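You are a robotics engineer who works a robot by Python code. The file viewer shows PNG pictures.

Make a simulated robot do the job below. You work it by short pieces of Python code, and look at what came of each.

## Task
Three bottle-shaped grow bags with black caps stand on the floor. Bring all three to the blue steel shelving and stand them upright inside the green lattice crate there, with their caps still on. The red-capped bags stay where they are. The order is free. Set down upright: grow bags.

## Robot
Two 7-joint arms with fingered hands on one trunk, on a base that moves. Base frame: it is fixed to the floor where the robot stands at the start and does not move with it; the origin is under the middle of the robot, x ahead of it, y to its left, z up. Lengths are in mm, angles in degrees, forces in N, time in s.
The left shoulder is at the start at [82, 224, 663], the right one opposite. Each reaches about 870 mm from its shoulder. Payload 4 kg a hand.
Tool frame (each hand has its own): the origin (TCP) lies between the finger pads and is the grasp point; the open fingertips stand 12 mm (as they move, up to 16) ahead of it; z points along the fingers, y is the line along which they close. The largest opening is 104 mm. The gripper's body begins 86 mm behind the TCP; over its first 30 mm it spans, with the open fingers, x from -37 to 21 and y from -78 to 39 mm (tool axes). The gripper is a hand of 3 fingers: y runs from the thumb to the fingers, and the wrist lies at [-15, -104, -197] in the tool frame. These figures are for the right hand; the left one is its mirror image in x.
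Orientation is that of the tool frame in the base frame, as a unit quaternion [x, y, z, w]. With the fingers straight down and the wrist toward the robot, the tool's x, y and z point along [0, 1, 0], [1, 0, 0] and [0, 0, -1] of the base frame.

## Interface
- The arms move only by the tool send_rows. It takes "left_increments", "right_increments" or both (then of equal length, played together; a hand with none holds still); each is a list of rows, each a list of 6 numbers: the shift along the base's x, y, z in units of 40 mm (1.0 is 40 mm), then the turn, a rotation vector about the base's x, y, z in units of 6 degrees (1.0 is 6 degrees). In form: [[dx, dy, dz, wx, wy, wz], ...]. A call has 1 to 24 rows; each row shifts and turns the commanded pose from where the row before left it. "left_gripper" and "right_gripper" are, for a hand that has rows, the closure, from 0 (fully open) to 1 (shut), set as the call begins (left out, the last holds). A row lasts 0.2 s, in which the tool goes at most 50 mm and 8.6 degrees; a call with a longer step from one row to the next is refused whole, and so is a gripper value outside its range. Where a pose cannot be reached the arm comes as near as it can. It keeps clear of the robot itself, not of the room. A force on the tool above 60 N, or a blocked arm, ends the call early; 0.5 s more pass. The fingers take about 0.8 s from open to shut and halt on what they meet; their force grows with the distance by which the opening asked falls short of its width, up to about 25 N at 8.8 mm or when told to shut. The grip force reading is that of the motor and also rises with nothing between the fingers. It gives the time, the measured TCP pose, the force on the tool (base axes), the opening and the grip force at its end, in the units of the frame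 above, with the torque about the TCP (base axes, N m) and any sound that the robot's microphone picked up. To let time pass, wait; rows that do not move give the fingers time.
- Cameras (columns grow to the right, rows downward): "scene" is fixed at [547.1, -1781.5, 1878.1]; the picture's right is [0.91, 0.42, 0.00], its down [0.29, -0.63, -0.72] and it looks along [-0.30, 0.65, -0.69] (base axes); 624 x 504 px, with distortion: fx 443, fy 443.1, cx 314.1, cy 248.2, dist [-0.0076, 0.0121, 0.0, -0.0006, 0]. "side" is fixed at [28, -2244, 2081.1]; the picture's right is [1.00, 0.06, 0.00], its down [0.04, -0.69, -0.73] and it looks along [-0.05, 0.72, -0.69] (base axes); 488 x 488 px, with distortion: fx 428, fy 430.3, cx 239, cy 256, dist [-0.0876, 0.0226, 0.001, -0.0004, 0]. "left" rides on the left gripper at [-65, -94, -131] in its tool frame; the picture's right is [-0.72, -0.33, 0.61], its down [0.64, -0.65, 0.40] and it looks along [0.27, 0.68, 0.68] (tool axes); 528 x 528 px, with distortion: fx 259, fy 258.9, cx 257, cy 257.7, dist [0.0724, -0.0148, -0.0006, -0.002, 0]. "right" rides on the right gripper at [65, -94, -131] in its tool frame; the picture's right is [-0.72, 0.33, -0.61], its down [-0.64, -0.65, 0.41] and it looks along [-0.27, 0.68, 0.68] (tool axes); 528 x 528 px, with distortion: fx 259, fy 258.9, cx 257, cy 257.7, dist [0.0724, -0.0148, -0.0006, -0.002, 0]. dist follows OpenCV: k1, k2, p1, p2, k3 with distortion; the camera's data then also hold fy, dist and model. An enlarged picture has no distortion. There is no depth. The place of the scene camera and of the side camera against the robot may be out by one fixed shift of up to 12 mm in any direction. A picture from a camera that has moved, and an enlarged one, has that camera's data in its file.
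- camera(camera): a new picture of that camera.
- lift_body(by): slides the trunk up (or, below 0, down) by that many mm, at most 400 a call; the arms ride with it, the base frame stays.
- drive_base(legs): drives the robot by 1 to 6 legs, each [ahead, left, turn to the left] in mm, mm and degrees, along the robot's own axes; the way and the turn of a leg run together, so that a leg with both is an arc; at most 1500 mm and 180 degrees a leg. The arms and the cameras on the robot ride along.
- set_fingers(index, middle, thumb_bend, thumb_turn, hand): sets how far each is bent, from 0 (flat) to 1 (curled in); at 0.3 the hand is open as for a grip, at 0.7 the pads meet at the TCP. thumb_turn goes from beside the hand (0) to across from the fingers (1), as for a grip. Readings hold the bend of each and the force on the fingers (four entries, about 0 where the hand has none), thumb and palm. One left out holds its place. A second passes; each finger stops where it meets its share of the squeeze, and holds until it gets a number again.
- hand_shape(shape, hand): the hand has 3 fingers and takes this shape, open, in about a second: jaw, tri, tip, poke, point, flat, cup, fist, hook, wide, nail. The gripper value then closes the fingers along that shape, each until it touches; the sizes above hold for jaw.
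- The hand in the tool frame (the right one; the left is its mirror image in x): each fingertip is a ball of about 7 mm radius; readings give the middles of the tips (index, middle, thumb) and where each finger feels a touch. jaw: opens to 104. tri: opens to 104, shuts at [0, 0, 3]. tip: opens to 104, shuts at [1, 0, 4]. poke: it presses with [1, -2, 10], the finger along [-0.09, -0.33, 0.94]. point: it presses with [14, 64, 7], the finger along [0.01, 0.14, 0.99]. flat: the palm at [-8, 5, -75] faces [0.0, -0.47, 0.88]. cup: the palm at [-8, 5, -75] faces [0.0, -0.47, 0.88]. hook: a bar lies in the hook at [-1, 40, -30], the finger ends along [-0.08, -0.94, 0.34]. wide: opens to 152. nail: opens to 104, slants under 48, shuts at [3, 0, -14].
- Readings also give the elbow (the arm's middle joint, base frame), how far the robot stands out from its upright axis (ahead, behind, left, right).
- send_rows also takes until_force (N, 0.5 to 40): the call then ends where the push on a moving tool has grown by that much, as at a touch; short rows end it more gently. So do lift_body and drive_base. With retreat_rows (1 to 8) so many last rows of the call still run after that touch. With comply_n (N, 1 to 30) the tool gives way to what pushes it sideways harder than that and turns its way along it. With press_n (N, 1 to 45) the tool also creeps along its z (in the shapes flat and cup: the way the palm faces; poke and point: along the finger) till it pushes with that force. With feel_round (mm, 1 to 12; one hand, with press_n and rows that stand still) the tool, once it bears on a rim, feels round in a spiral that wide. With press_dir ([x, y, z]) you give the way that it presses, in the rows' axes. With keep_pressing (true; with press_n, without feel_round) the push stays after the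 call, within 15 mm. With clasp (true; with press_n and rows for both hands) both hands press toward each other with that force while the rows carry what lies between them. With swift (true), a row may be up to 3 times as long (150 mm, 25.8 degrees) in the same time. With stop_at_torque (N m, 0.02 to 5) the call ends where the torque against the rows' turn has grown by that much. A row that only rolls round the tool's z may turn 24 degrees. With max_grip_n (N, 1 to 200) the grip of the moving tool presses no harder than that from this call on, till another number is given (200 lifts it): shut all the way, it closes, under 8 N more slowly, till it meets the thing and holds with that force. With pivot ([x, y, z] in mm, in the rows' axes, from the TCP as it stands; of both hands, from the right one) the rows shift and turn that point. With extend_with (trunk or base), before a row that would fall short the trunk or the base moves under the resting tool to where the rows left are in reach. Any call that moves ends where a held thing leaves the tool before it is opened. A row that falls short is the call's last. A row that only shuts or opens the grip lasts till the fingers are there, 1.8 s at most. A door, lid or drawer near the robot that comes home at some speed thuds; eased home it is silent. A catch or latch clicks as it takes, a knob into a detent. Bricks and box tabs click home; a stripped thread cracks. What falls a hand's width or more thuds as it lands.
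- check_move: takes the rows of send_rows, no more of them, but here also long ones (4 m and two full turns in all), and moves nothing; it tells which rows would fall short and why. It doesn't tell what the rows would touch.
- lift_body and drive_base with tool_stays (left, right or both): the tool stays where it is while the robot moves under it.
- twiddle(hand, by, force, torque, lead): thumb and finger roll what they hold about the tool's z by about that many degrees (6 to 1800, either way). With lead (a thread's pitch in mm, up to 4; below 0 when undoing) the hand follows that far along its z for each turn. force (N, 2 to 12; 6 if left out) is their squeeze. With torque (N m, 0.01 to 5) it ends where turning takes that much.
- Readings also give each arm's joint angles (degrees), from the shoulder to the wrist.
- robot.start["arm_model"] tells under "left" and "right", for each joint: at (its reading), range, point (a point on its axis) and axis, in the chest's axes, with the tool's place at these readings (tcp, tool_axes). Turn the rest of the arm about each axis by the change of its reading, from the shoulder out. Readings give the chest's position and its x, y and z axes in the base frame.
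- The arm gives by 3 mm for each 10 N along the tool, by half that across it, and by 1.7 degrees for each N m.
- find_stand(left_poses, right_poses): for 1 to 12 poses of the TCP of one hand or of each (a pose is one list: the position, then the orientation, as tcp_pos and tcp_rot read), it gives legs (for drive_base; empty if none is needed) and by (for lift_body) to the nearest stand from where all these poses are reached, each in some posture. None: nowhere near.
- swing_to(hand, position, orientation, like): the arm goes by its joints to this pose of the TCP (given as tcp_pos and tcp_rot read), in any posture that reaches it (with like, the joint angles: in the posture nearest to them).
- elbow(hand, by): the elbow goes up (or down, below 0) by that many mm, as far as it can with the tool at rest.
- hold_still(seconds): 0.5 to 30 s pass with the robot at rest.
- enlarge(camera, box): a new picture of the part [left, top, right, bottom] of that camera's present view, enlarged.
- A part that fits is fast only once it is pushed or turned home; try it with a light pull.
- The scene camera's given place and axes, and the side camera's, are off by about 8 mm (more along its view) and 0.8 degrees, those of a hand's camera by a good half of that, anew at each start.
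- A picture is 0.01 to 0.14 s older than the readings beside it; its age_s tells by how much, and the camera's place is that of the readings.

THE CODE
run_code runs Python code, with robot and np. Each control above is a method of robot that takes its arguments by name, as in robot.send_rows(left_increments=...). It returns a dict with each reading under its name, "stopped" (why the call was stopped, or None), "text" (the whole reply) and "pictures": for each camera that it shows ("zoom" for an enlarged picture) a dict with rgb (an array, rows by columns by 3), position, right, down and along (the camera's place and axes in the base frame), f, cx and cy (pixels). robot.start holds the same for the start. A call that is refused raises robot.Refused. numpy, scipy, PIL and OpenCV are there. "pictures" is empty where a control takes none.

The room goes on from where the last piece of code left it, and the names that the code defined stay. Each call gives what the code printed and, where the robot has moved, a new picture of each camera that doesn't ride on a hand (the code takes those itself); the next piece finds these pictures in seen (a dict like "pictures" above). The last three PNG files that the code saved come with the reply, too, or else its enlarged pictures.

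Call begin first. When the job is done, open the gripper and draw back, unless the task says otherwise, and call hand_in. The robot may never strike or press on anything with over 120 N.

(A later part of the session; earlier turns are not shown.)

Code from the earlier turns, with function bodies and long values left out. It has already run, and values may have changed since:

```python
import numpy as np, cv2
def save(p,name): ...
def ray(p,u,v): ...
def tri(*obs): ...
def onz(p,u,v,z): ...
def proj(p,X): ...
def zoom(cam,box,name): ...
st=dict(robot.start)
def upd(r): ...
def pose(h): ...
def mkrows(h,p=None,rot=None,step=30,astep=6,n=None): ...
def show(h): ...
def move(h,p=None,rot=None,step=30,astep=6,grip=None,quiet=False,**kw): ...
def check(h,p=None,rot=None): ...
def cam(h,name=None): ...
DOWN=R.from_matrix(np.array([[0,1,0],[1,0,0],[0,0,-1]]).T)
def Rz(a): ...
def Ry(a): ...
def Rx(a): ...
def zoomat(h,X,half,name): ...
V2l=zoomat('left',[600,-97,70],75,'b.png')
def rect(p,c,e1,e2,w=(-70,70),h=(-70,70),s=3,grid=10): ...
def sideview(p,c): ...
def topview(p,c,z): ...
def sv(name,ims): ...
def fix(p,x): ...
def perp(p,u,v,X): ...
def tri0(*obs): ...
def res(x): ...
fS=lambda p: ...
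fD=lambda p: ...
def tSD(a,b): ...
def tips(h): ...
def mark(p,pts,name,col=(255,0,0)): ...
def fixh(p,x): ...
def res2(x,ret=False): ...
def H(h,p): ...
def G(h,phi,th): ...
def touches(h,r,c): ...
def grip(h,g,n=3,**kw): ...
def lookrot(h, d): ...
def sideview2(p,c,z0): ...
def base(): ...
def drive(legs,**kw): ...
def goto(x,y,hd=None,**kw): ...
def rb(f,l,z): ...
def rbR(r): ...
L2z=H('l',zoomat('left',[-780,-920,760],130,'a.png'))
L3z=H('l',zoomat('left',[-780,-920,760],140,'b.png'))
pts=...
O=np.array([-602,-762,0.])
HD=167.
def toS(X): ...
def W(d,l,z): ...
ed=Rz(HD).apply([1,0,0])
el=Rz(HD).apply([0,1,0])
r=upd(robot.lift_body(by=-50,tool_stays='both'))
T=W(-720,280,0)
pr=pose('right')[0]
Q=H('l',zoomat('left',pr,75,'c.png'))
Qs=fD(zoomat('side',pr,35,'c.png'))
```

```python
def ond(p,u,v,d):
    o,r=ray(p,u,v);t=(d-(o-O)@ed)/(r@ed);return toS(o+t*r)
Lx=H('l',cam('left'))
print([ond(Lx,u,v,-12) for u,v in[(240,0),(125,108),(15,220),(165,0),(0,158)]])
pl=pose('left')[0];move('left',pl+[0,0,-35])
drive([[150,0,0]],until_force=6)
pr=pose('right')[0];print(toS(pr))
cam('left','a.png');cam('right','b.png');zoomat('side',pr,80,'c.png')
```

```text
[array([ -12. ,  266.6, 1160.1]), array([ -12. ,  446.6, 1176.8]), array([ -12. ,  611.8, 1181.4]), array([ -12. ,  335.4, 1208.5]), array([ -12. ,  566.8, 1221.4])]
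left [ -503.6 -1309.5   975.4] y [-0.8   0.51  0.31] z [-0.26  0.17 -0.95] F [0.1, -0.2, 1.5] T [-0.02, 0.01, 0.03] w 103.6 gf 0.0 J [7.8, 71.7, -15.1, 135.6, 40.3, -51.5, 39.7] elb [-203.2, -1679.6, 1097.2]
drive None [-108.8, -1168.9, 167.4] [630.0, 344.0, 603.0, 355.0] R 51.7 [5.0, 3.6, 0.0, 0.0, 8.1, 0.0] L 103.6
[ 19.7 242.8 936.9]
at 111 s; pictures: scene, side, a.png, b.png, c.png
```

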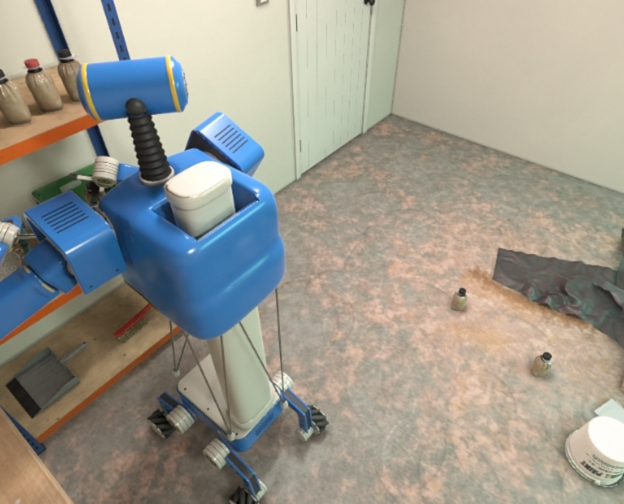

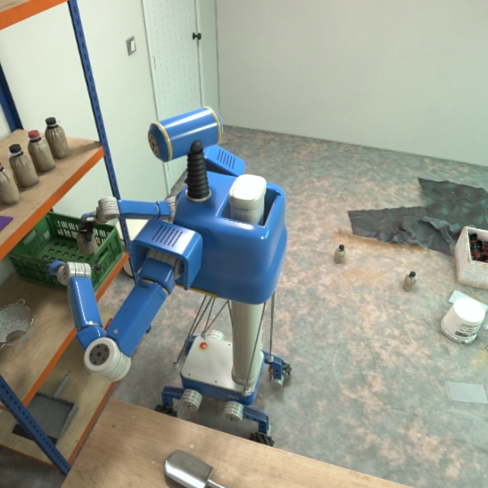

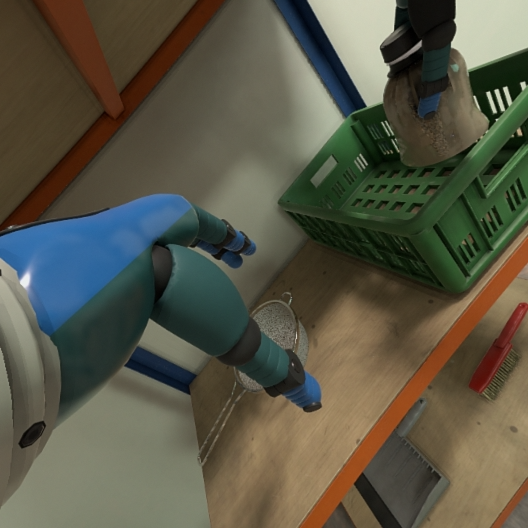

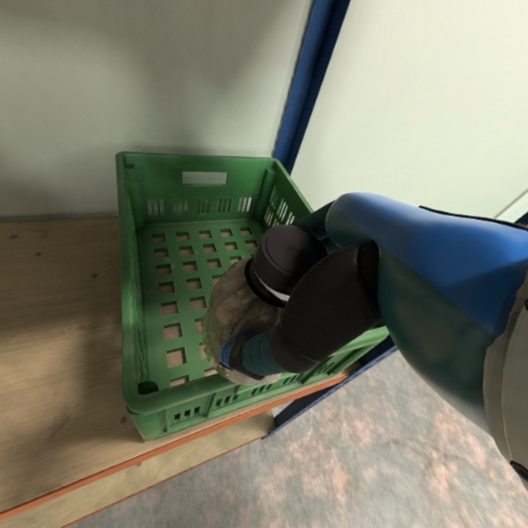

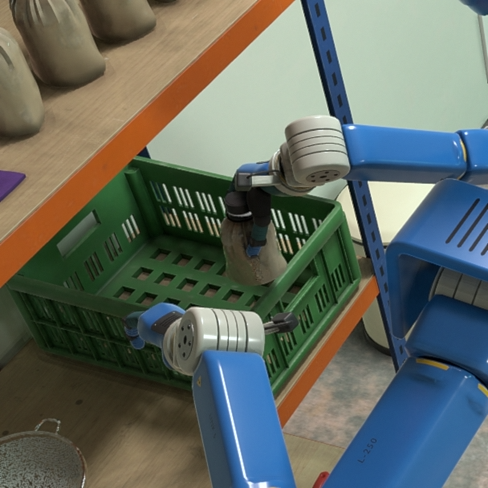

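```python
def SR(r): return Rz(HD)*r
GA=SR(G('right',50,27))
drive([[70,0,0]],until_force=6)
move('right',W(95,240,870),GA,step=10,until_force=4)
drive([[55,0,0]],until_force=6)
print(toS(pose('right')[0]),toS(pose('left')[0]),toS(st['right_elbow']),toS(st['left_elbow']),toS([*base()[:2],0]))
check('right',W(278,240,745),GA)
cam('left','a.png');cam('right','b.png');zoomat('side',pr,90,'c.png')
```

```text
drive None [-179.4, -1146.4, 167.2] [631.0, 340.0, 604.0, 355.0] R 51.7 [5.1, 3.6, 0.0, 0.0, 8.0, 0.2] L 103.6
right [-751.1 -972.7  869.3] y [-0.6  0.8  0. ] z [-0.37 -0.27 -0.89] F [0.3, 0.5, -2.5] T [0.01, 0.01, 0.01] w 51.5 gf 9.0 J [28.4, 18.0, -38.4, 105.5, -4.6, -88.8, 96.0] elb [-358.6, -806.7, 937.2]
drive None [-234.2, -1136.1, 167.2] [636.0, 342.0, 603.0, 360.0] R 51.5 [5.3, 2.7, 0.1, 0.0, 8.0, 0.1] L 103.6
[150.4 240.6 871.3] [ 56.9 513.4 976.2] [-190.3   -9.8  939.4] [-317.7  804.7 1098.2] [-442.5  281.8    0. ]
every row is in reach
right fingertips at the last pose, as now bent (base frame): [[-950.0, -913.0, 743.0], [-938.0, -902.0, 735.0], [-905.0, -963.0, 741.0]]
at 118 s; pictures: scene, side, a.png, b.png, c.png
```

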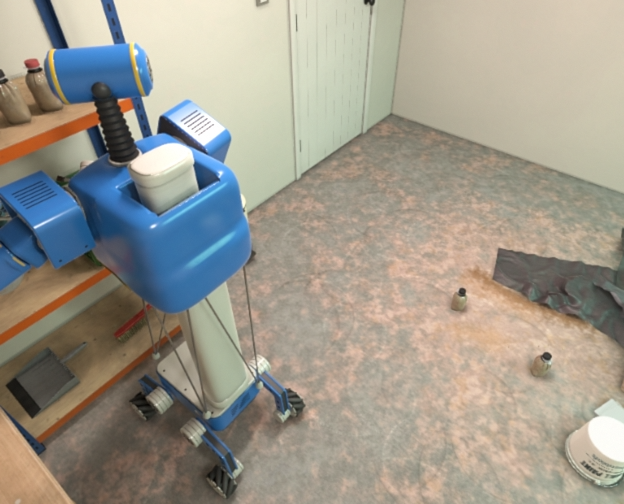

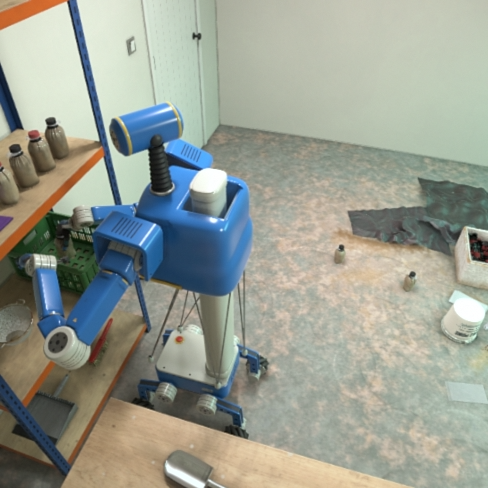

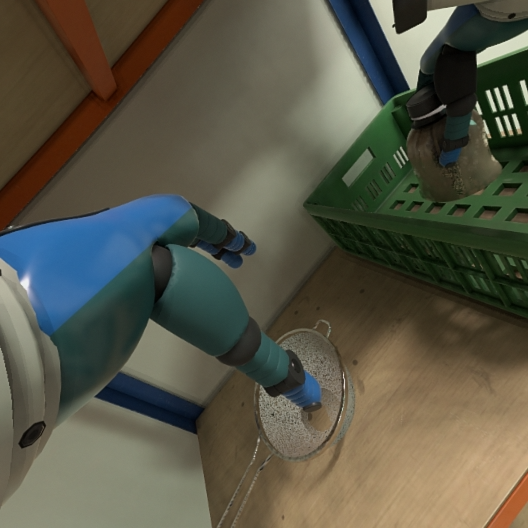

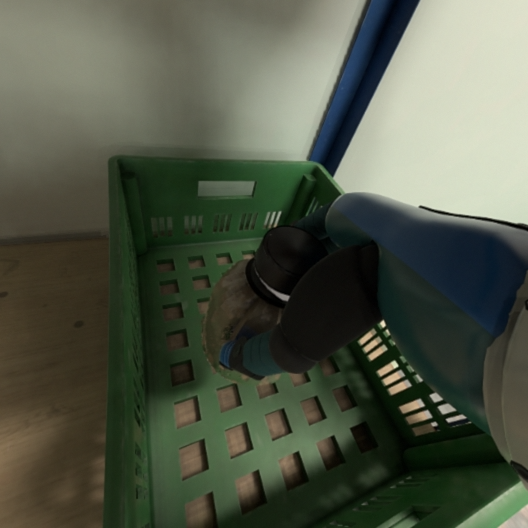

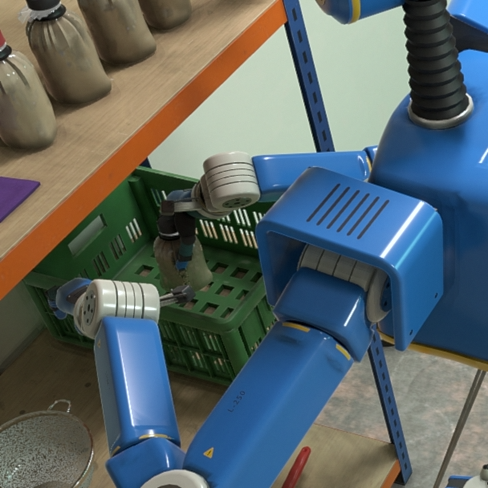

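```python
move('right',W(230,240,830),GA,step=10,until_force=4)
move('right',W(285,240,800),GA,step=8,until_force=4)
print(toS(pose('right')[0]),toS(st['right_elbow']))
move('right',W(285,240,768),GA,step=5,until_force=2.5)
r=upd(robot.hold_still(seconds=1));print(r['right_mean force'],toS(pose('right')[0]),toS(st['right_elbow']))
cam('left','a.png');cam('right','b.png');zoomat('side',pose('right')[0],50,'c.png')
```

```text
right [-880.8 -944.3  828.8] y [-0.6  0.8  0. ] z [-0.36 -0.27 -0.89] F [-0.1, 0.1, -2.4] T [0.0, 0.02, 0.02] w 51.5 gf 8.8 J [35.4, 14.9, -36.8, 83.8, -2.7, -74.4, 95.6] elb [-451.8, -811.8, 959.0]
right [-933.  -929.2  798.3] y [-0.6  0.8  0. ] z [-0.36 -0.27 -0.89] F [-0.7, -0.7, -2.6] T [-0.01, 0.02, 0.01] w 51.5 gf 8.9 J [42.1, 10.9, -35.4, 64.5, -2.0, -62.8, 94.9] elb [-486.7, -833.0, 981.3]
[284.9 237.4 798.3] [-128.3   43.2  981.3]
right [-933.8 -933.8  768.1] y [-0.6  0.8  0. ] z [-0.36 -0.27 -0.89] F [0.5, 0.1, -3.1] T [-0.03, 0.0, -0.02] w 51.5 gf 9.4 J [41.9, 8.8, -36.1, 58.6, -4.2, -58.1, 96.8] elb [-484.5, -844.9, 976.4]
[0.09, 0.01, -2.57] [284.7 241.8 768. ] [-133.1   54.3  976.4]
at 128 s; pictures: scene, side, a.png, b.png, c.png
```

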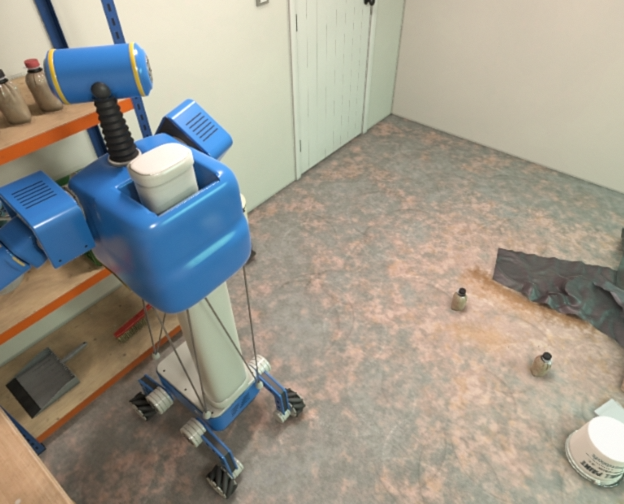

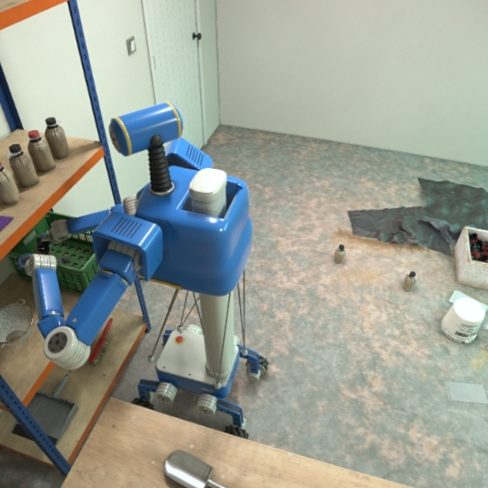

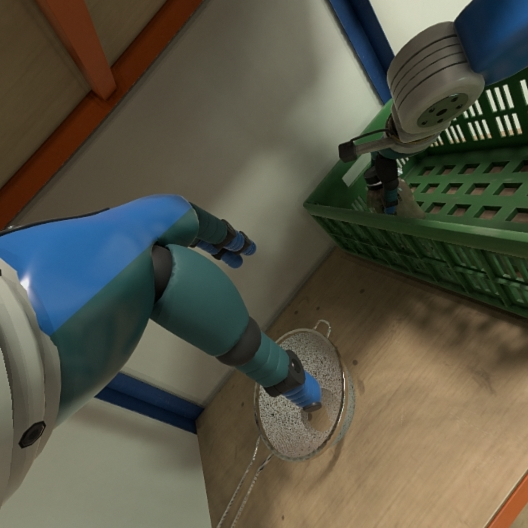

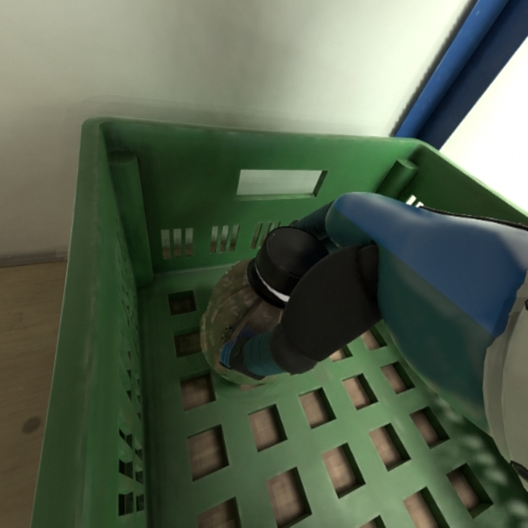

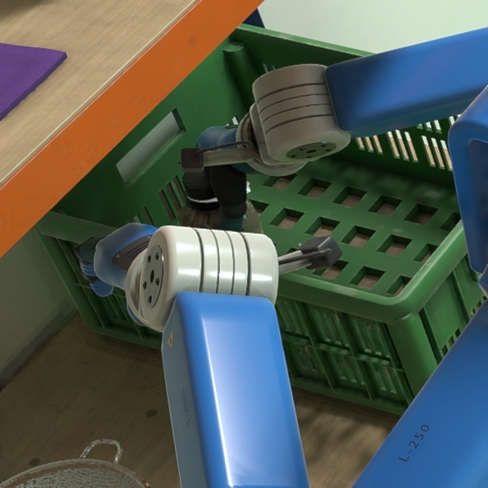

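```python
def setdown(h,zmin=735):
    for i in range(14):
        p,_=pose(h)
        if p[2]<zmin: print('zmin');break
        dz=3 if p[2]>757 else 2
        r=upd(robot.send_rows(**{h+'_increments':[[0,0,-dz/40,0,0,0]]+[[0]*6]*4}))
        F=r.get(h+'_mean force');print(toS(pose(h)[0]),F,st[h+'_ft_torque'],st[h+'_finger forces'],r['stopped'])
        if F[2]>0.2:break
    return r
r=setdown('right')
zoom('right',[170,190,400,420],'a.png');zoomat('left',pose('right')[0],50,'b.png')
```

```text
[285.5 241.3 765.2] [0.09, 0.09, -2.85] [-0.02, 0.0, 0.0] [5.3, 3.1, 0.1, 0.0, 7.9, 0.0] None
[284.2 241.7 762.6] [-0.09, 0.1, -2.57] [-0.01, -0.01, 0.0] [5.3, 3.0, 0.0, 0.0, 7.9, 0.0] None
[285.9 242.  759.4] [0.44, 0.08, -2.72] [-0.01, 0.01, -0.01] [5.3, 3.1, 0.0, 0.0, 7.9, 0.0] None
[284.4 241.5 756.4] [0.04, 0.11, -2.79] [-0.01, -0.02, 0.0] [5.3, 3.0, 0.0, 0.0, 7.9, 0.0] None
[284.7 240.9 755.4] [-0.4, 0.05, -2.57] [0.03, -0.03, 0.01] [5.3, 3.1, 0.0, 0.0, 7.9, 0.1] None
[284.  242.3 753.5] [-0.25, 0.06, -1.94] [0.02, 0.03, 0.01] [5.4, 3.2, 0.0, 0.0, 8.1, 0.0] None
[284.5 241.2 751.3] [-0.55, 0.05, -0.26] [0.05, 0.02, -0.03] [5.3, 3.4, 0.1, 0.0, 8.1, 0.1] None
[284.2 242.8 751.1] [-0.15, 0.05, 1.7] [0.06, 0.0, -0.03] [5.0, 3.5, 0.0, 0.1, 8.2, 0.0] None
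at 137 s; pictures: scene, side, a.png, b.png
```

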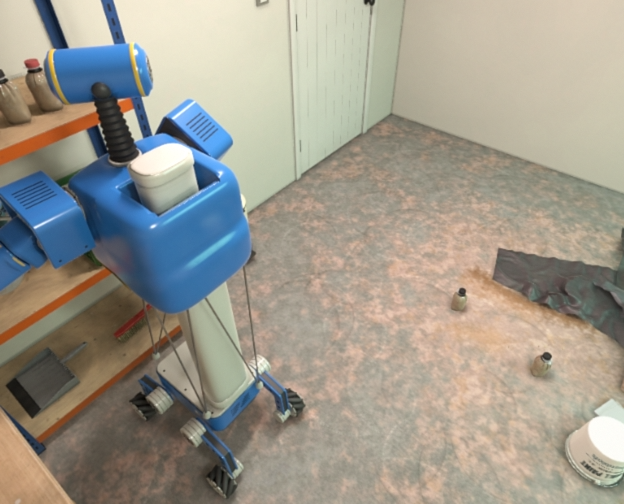

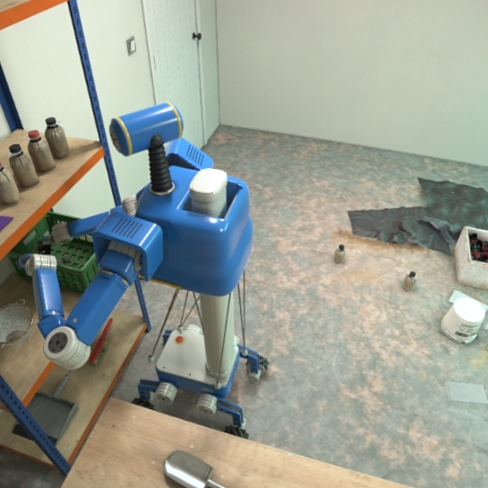

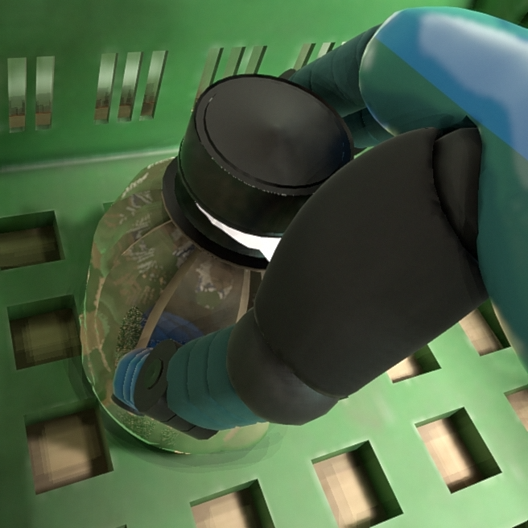

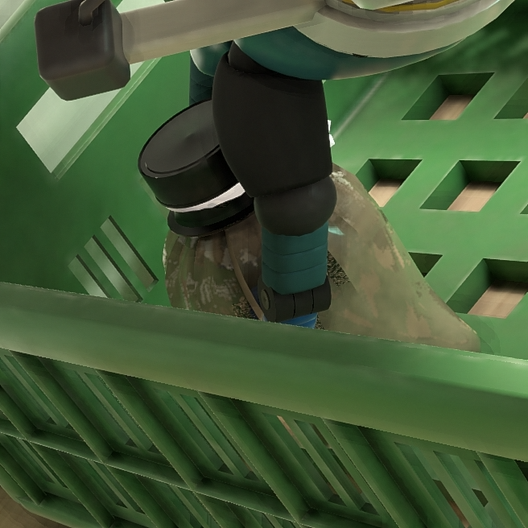

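```python
def release(h,final=0.05):
    cc=pose(h)[0]
    r=grip(h,1,n=4,max_grip_n=3)
    for g in (0.42,0.33,0.24,final):
        r=grip(h,g,n=3);touches(h,r,cc)
    return r
r=release('right')
zoom('right',[170,190,400,420],'a.png');zoomat('left',pose('right')[0],50,'b.png')
```

```text
right [-933.4 -934.5  751.1] y [-0.6   0.8   0.01] z [-0.37 -0.27 -0.89] F [0.5, 0.4, 3.2] T [0.05, 0.09, -0.04] w 52.7 gf 2.8 J [42.1, 7.6, -36.2, 54.3, -5.5, -54.8, 98.0] elb [-485.5, -850.6, 979.0]
right [-933.6 -935.1  750.6] y [-0.6   0.8   0.01] z [-0.37 -0.27 -0.89] F [0.6, -0.7, -0.7] T [0.01, 0.01, 0.01] w 61.1 gf 2.7 J [42.1, 7.6, -36.2, 54.3, -5.5, -54.8, 98.0] elb [-489.0, -853.3, 978.1]
ff [1.1, 1.0, 0.0, 0.1, 2.5, 0.0] mean [0.1, -0.12, 0.25]
  touch [6.0, 32.3, 2.9] r 33 az 139 z 751
  touch [-11.6, 33.0, 5.1] r 34 az 113 z 741
  touch [-0.2, -36.6, 2.6] r 37 az -55 z 748
right [-933.6 -934.7  750.8] y [-0.6   0.8   0.01] z [-0.37 -0.27 -0.89] F [0.2, 0.0, 0.0] T [0.0, 0.05, -0.03] w 69.5 gf 0.0 J [42.1, 7.6, -36.2, 54.4, -5.5, -54.8, 98.0] elb [-487.4, -847.5, 977.4]
ff [0.0, 0.0, 0.0, 0.0, 0.2, 0.1] mean [0.04, -0.2, -0.08]
right [-933.6 -934.8  750.8] y [-0.6   0.8   0.01] z [-0.37 -0.27 -0.89] F [0.1, 0.7, -0.9] T [-0.03, 0.0, 0.0] w 78.8 gf 0.0 J [42.1, 7.6, -36.2, 54.4, -5.5, -54.8, 98.0] elb [-487.4, -847.5, 977.4]
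ff [0.0, 0.0, 0.0, 0.0, 0.0, 0.0] mean [0.04, 0.08, 0.16]
right [-933.6 -934.8  750.8] y [-0.6   0.8   0.01] z [-0.37 -0.27 -0.89] F [-0.2, 0.0, 0.5] T [0.03, 0.02, 0.02] w 95.8 gf 0.1 J [42.1, 7.6, -36.2, 54.4, -5.5, -54.8, 98.0] elb [-487.4, -847.5, 977.4]
ff [0.1, 0.0, 0.0, 0.0, 0.1, 0.1] mean [-0.27, 0.15, 0.25]
at 144 s; pictures: scene, side, a.png, b.png
```

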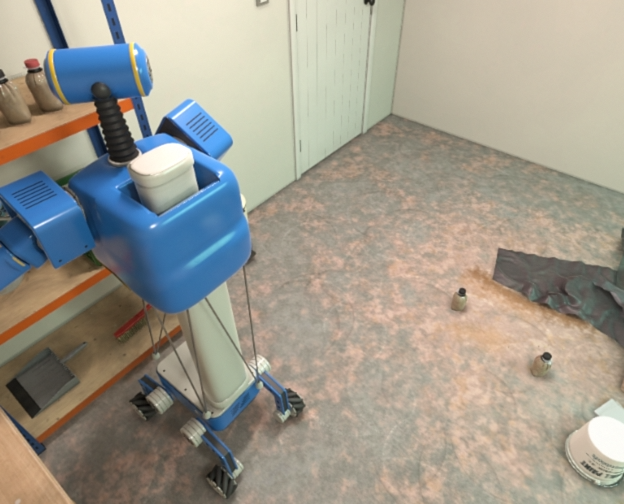

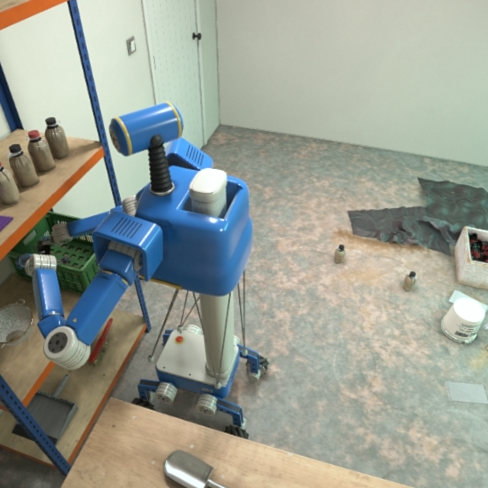

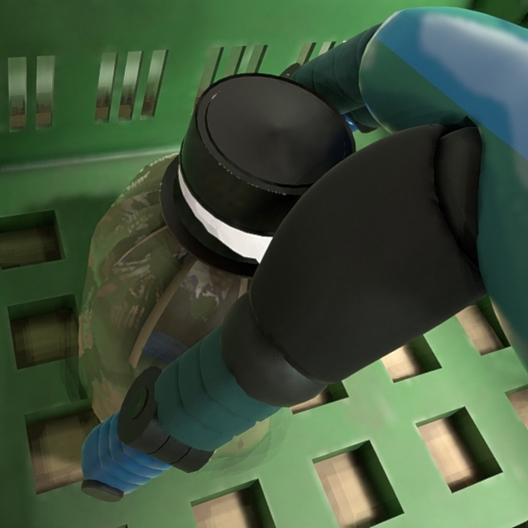

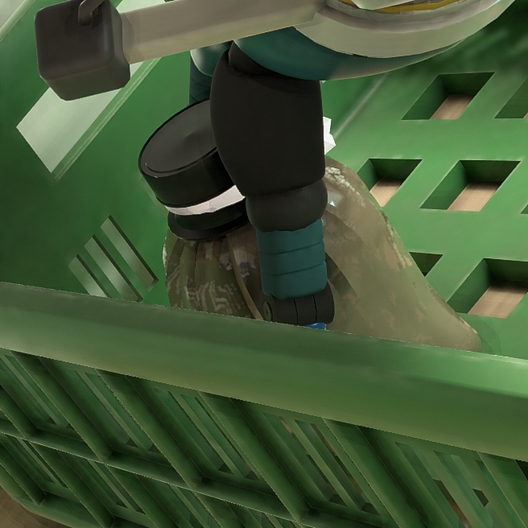

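```python
p=toS(pose('right')[0])
r=move('right',W(p[0]-3,p[1]-2,790),GA,step=5,grip=0.0);touches('right',r,pose('right')[0])
r=move('right',W(p[0]-6,p[1]-4,860),GA,step=8);touches('right',r,pose('right')[0])
r=move('right',W(150,220,890),GA,step=15)
Ra=H('r',cam('right','a.png'));Rz1=H('r',zoomat('right',W(283,242,750),70,'b.png'))
zoomat('side',W(200,200,760),50,'c.png')
```

```text
right [-928.5 -932.6  788.3] y [-0.61  0.8  -0.01] z [-0.36 -0.28 -0.89] F [-0.5, 0.7, -0.2] T [-0.01, -0.01, -0.03] w 101.1 gf 0.1 J [41.2, 10.0, -34.6, 63.4, -2.6, -61.3, 94.2] elb [-483.4, -838.6, 978.4]
ff [0.0, 0.0, 0.1, 0.1, 0.1, 0.1] mean None
right [-928.2 -932.7  860.2] y [-0.61  0.79  0.  ] z [-0.36 -0.27 -0.89] F [1.0, 0.2, -0.1] T [0.02, 0.0, -0.02] w 101.1 gf 0.1 J [43.3, 12.8, -32.8, 73.9, 0.9, -72.0, 90.9] elb [-489.7, -819.7, 989.2]
ff [0.1, 0.1, 0.1, 0.0, 0.0, 0.0] mean None
right [-798.4 -941.7  889.9] y [-0.6  0.8  0. ] z [-0.36 -0.27 -0.89] F [0.0, -0.4, 0.3] T [0.0, -0.04, -0.02] w 101.1 gf 0.0 J [27.7, 19.2, -34.5, 109.0, -3.0, -90.9, 92.2] elb [-411.6, -788.5, 939.6]
at 151 s; pictures: scene, side, a.png, b.png, c.png
```

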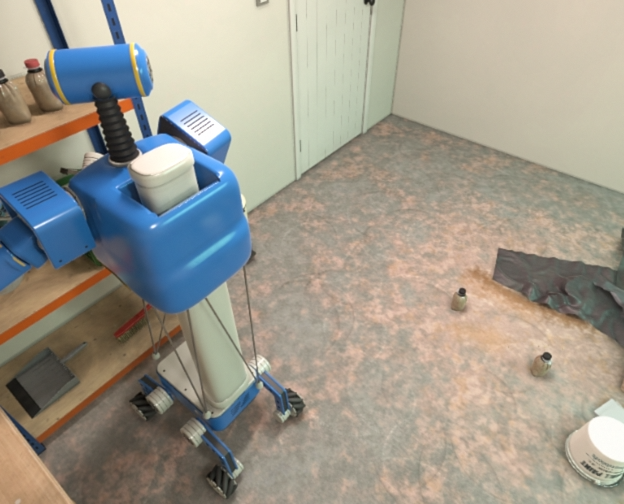

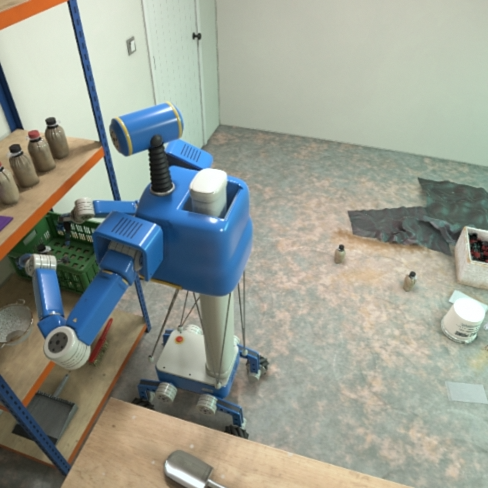

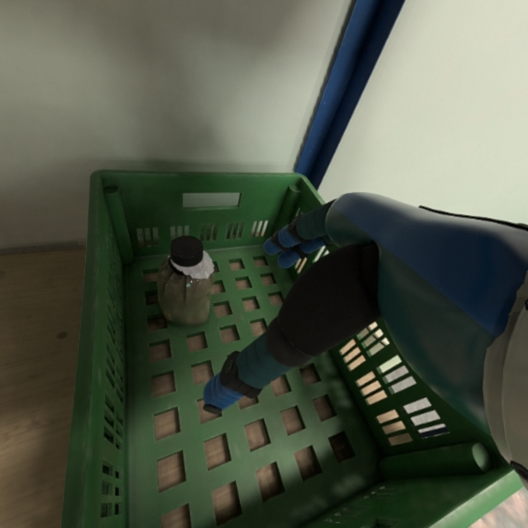

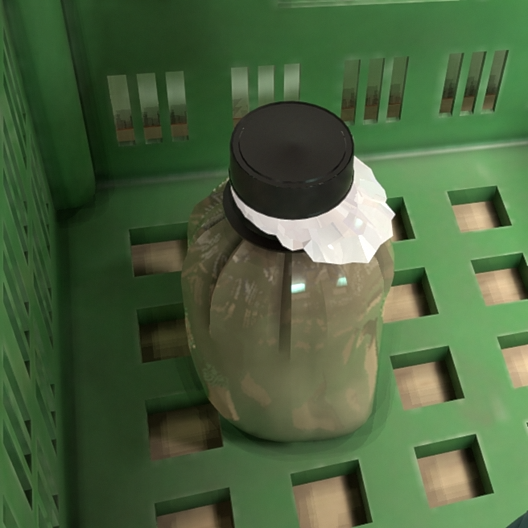

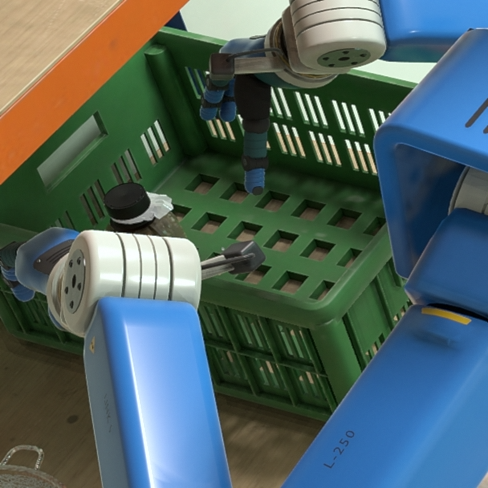

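```python
print('A at',toS(onz(Rz1,293,142,808)))
drive([[-380,0,0]])
goto(140,-1050)
move('left',rb(500,230,930),rbR(G('left',-35,38)),astep=5)
move('right',rb(500,-230,930),rbR(G('right',35,38)),astep=5)
print(st['stands out'])
zoomat('side',W(200,200,760),70,'c.png')
```

```text
A at [284.7 235.3 808. ]
drive None [138.8, -1218.0, 167.4] [656.0, 342.0, 603.0, 369.0] R 101.1 [0.1, 0.1, 0.0, 0.1, 0.0, 0.0] L 103.6
drive None [138.8, -1049.7, 167.3] [655.0, 334.0, 601.0, 371.0] R 101.1 [0.1, 0.1, 0.0, 0.0, 0.0, 0.0] L 103.6
left [ -399.7 -1166.6   927.9] y [-0.74 -0.67  0.  ] z [-0.42  0.46 -0.79] F [0.0, 0.5, -0.8] T [-0.04, 0.02, 0.0] w 103.6 gf 0.1 J [-0.5, 29.6, -13.7, 137.5, -3.2, -87.8, 93.9] elb [-35.7, -1396.6, 917.5]
right [-297.1 -714.1  930.6] y [-0.38  0.92  0.  ] z [-0.57 -0.24 -0.79] F [-1.0, 0.0, -0.2] T [-0.01, -0.01, -0.01] w 101.1 gf 0.1 J [0.8, 34.5, -15.5, 137.8, -0.9, -87.9, 98.5] elb [127.5, -638.3, 931.4]
[551.0, 334.0, 447.0, 473.0]
at 162 s; pictures: scene, side, c.png
```

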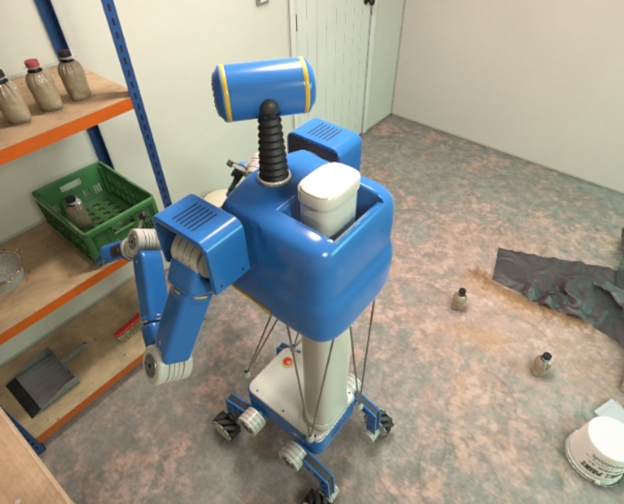

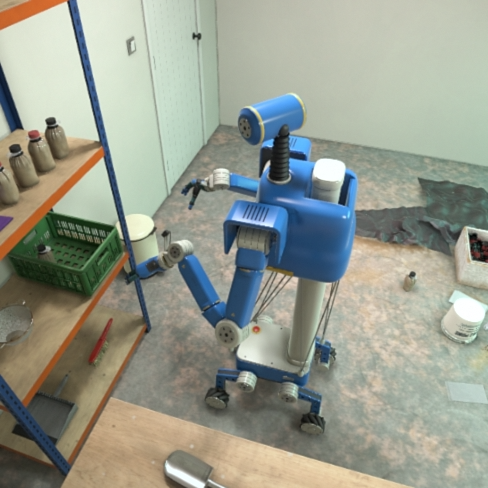

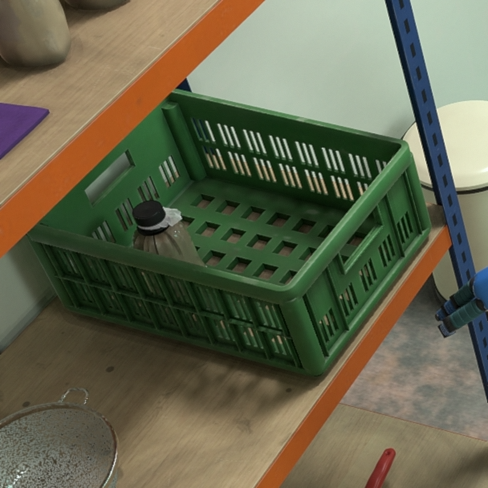

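```python
drive([[0,0,-base()[2]]])
goto(0,-230,0)
r=upd(robot.lift_body(by=-300));print(r['stopped'])
r=upd(robot.lift_body(by=-300));print(r['stopped'],st['chest position']);show('left');show('right')
cam('left','a.png');cam('right','b.png')
```

```text
drive None [138.1, -1049.5, -0.7] [552.0, 326.0, 447.0, 472.0] R 101.1 [0.1, 0.0, 0.0, 0.1, 0.0, 0.0] L 103.6
drive None [-4.9, -237.3, 0.1] [552.0, 331.0, 449.0, 471.0] R 101.1 [0.0, 0.0, 0.1, 0.1, 0.0, 0.0] L 103.6
None
None [-0.8, -236.1, 599.9]
left [496.4  -2.9 329.3] y [ 0.57  0.82 -0.  ] z [ 0.51 -0.35 -0.79] F [0.5, -0.3, 0.6] T [-0.02, -0.02, 0.02] w 103.6 gf 0.0 J [-0.4, 29.5, -13.7, 137.4, -3.3, -87.6, 93.8] elb [92.0, 142.2, 319.9]
right [ 499.9 -465.5  330.7] y [ 0.58 -0.82  0.  ] z [ 0.5   0.35 -0.79] F [-0.2, -0.3, 0.1] T [0.03, 0.0, 0.01] w 101.1 gf 0.0 J [1.0, 34.3, -15.7, 137.6, -1.3, -88.2, 98.6] elb [106.0, -633.1, 333.5]
at 182 s; pictures: scene, side, a.png, b.png
```

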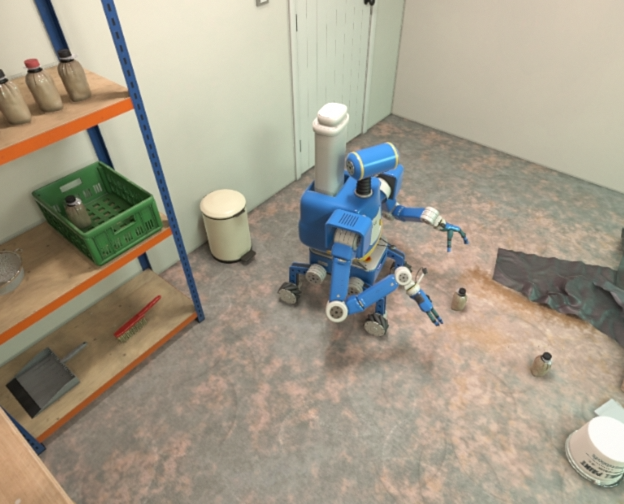

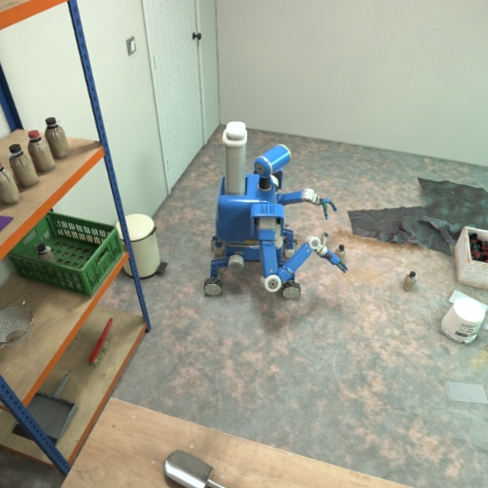

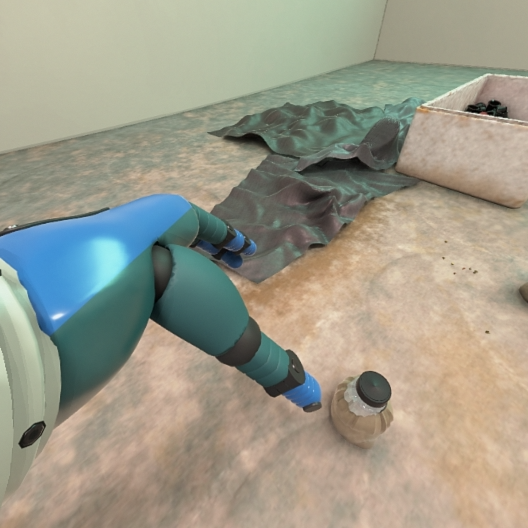

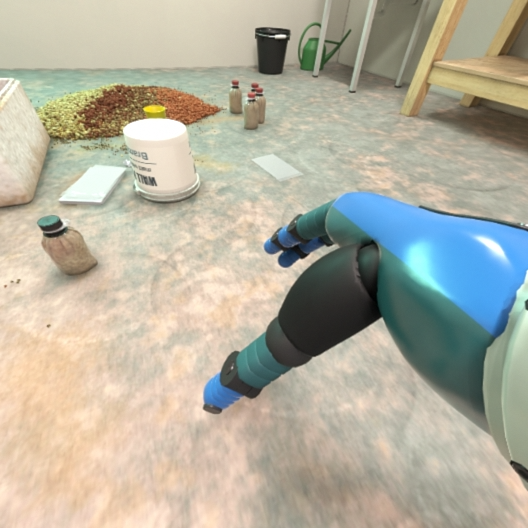

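```python
c1=[588,-100]
U1=H('l',zoomat('left',[588,-100,80],55,'a.png'))
GL=G('left',-15,38)
move('left',[520,-60,190],GL,step=20,astep=4)
U2=H('l',zoomat('left',[588,-100,80],80,'b.png'))
move('left',[600,-20,230],GL,step=20,astep=4)
U3=H('l',zoomat('left',[588,-100,80],80,'c.png'))
```

```text
left [522.5 -57.6 189.6] y [0.26 0.96 0.  ] z [ 0.59 -0.16 -0.79] F [0.5, -0.4, 0.4] T [-0.02, 0.02, 0.02] w 103.6 gf 0.1 J [2.1, 15.1, -31.8, 110.6, -33.5, -85.0, 119.9] elb [103.0, 56.9, 288.2]
left [600.6 -21.2 230. ] y [ 0.26  0.97 -0.  ] z [ 0.59 -0.16 -0.79] F [0.8, 0.1, 0.9] T [0.0, 0.01, -0.02] w 103.6 gf 0.1 J [13.1, 16.9, -23.4, 104.4, -24.0, -84.9, 114.1] elb [171.2, 66.9, 301.9]
at 186 s; pictures: scene, side, a.png, b.png, c.png
```

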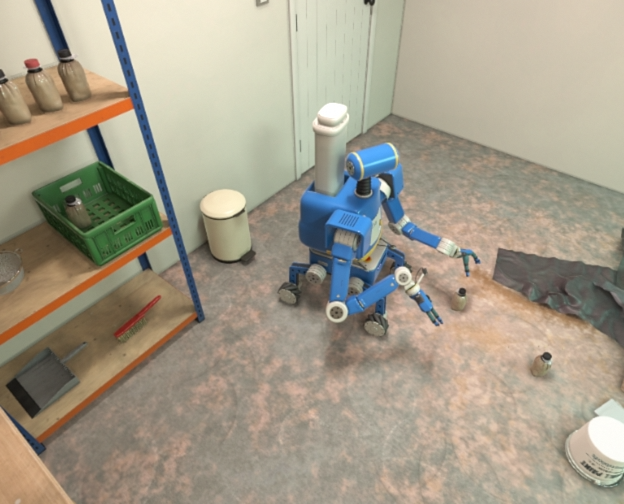

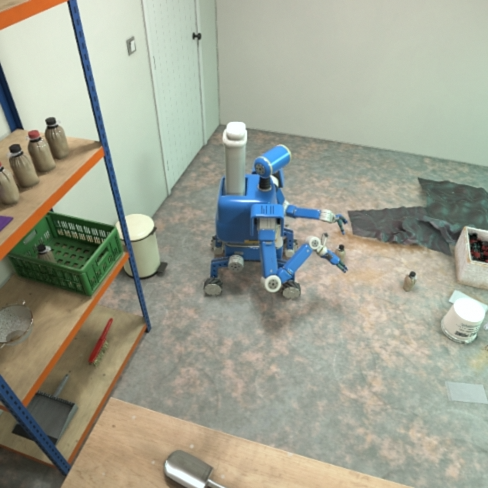

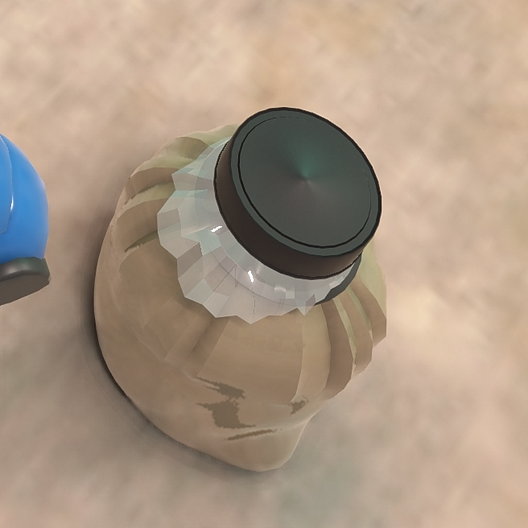

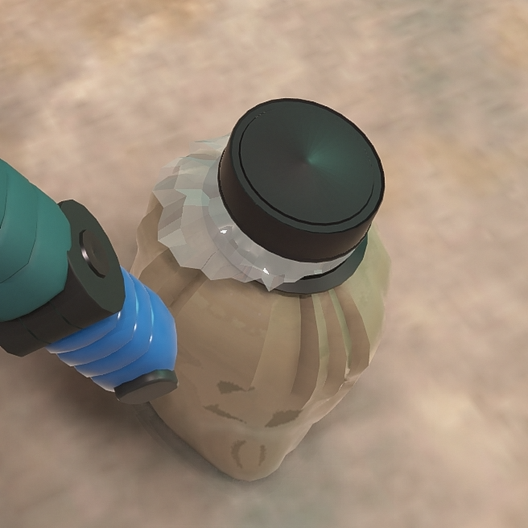

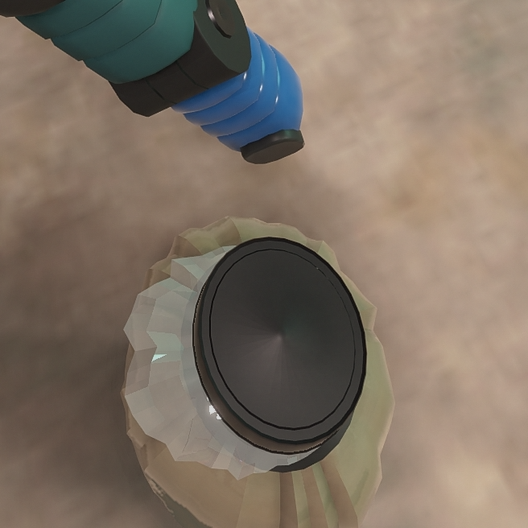

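```python
X,e=tri((U1,306,177),(U2,310,159),(U3,280,337));print(X,e)
print([onz(p,u,v,132.7) for p,u,v in[(U1,306,177),(U2,310,159),(U3,280,337)]],U3['position'])
c1=X[:2]
sv('a.png',[topview(U3,c1,80),topview(U3,c1,110),topview(U1,c1,110)])
sv('b.png',[sideview(U2,c1),sideview(U1,c1),sideview(H('l',V2l),c1)])
```

```text
[585.9 -99.4 140. ] [0.8, 1.3, 0.9]
[array([590. , -99.4, 132.7]), array([591.1, -98.9, 132.7]), array([586.5, -98.8, 132.7])] [ 540.40079501 -104.73722272  377.55437852]
e1 [ 0.34 -0.94  0.  ]
e1 [-0.21 -0.98  0.  ]
e1 [-0.05 -1.    0.  ]
at 186 s; pictures: a.png, b.png
```

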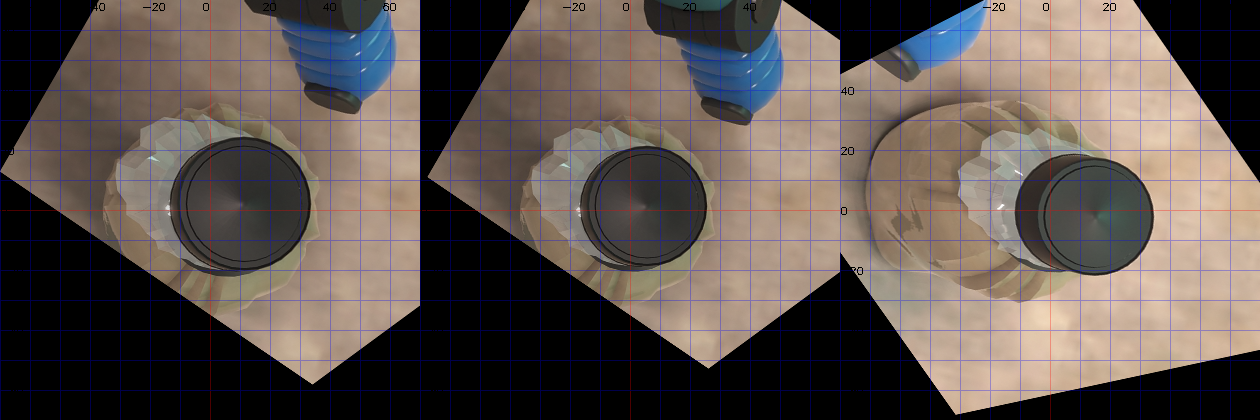

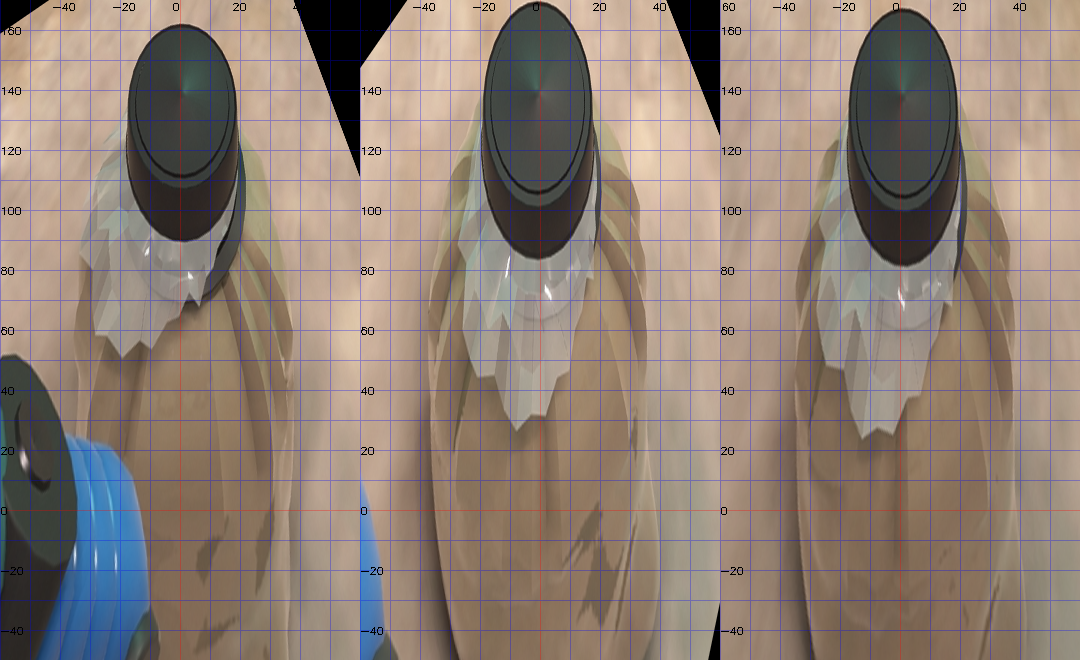

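```python
c=[586.5,-99]
move('left',[584.7,-98.5,190],GL,step=15)
r=move('left',[584.7,-98.5,110],GL,step=6,until_force=3);touches('left',r,c)
r=move('left',[584.7,-98.5,75],GL,step=4,until_force=3);touches('left',r,c)
Q=H('l',zoom('left',[114,190,344,420],'a.png'))
mark(Q,[[c[0],c[1],137],[c[0],c[1],133],[c[0],c[1],115]],'a.png')
zoom('scene',[420,250,500,330],'b.png');zoom('side',[305,205,375,275],'c.png')
```

```text
left [584.8 -97.1 188.5] y [ 0.25  0.97 -0.  ] z [ 0.6  -0.16 -0.79] F [-0.9, -0.3, 1.0] T [-0.01, 0.04, -0.02] w 103.6 gf 0.1 J [14.7, 11.6, -34.0, 97.1, -30.8, -86.4, 124.5] elb [174.9, 29.6, 296.0]
left [583.3 -99.6 111. ] y [0.26 0.97 0.  ] z [ 0.6  -0.16 -0.79] F [0.8, 1.1, -0.1] T [-0.03, -0.01, 0.02] w 103.6 gf 0.1 J [17.3, 15.0, -43.0, 84.0, -28.5, -79.4, 138.7] elb [188.3, 43.1, 306.0]
ff [0.0, 0.0, 0.1, 0.0, 0.1, 0.0] mean None
left [584.1 -98.   74.3] y [0.26 0.97 0.  ] z [ 0.59 -0.16 -0.79] F [-0.4, 0.0, 0.9] T [0.04, 0.0, -0.02] w 103.6 gf 0.0 J [19.6, 15.2, -47.2, 76.2, -27.5, -75.5, 145.3] elb [198.9, 46.1, 310.8]
ff [0.1, 0.1, 0.1, 0.0, 0.0, 0.1] mean None
at 194 s; pictures: scene, side, a.png, b.png, c.png
```

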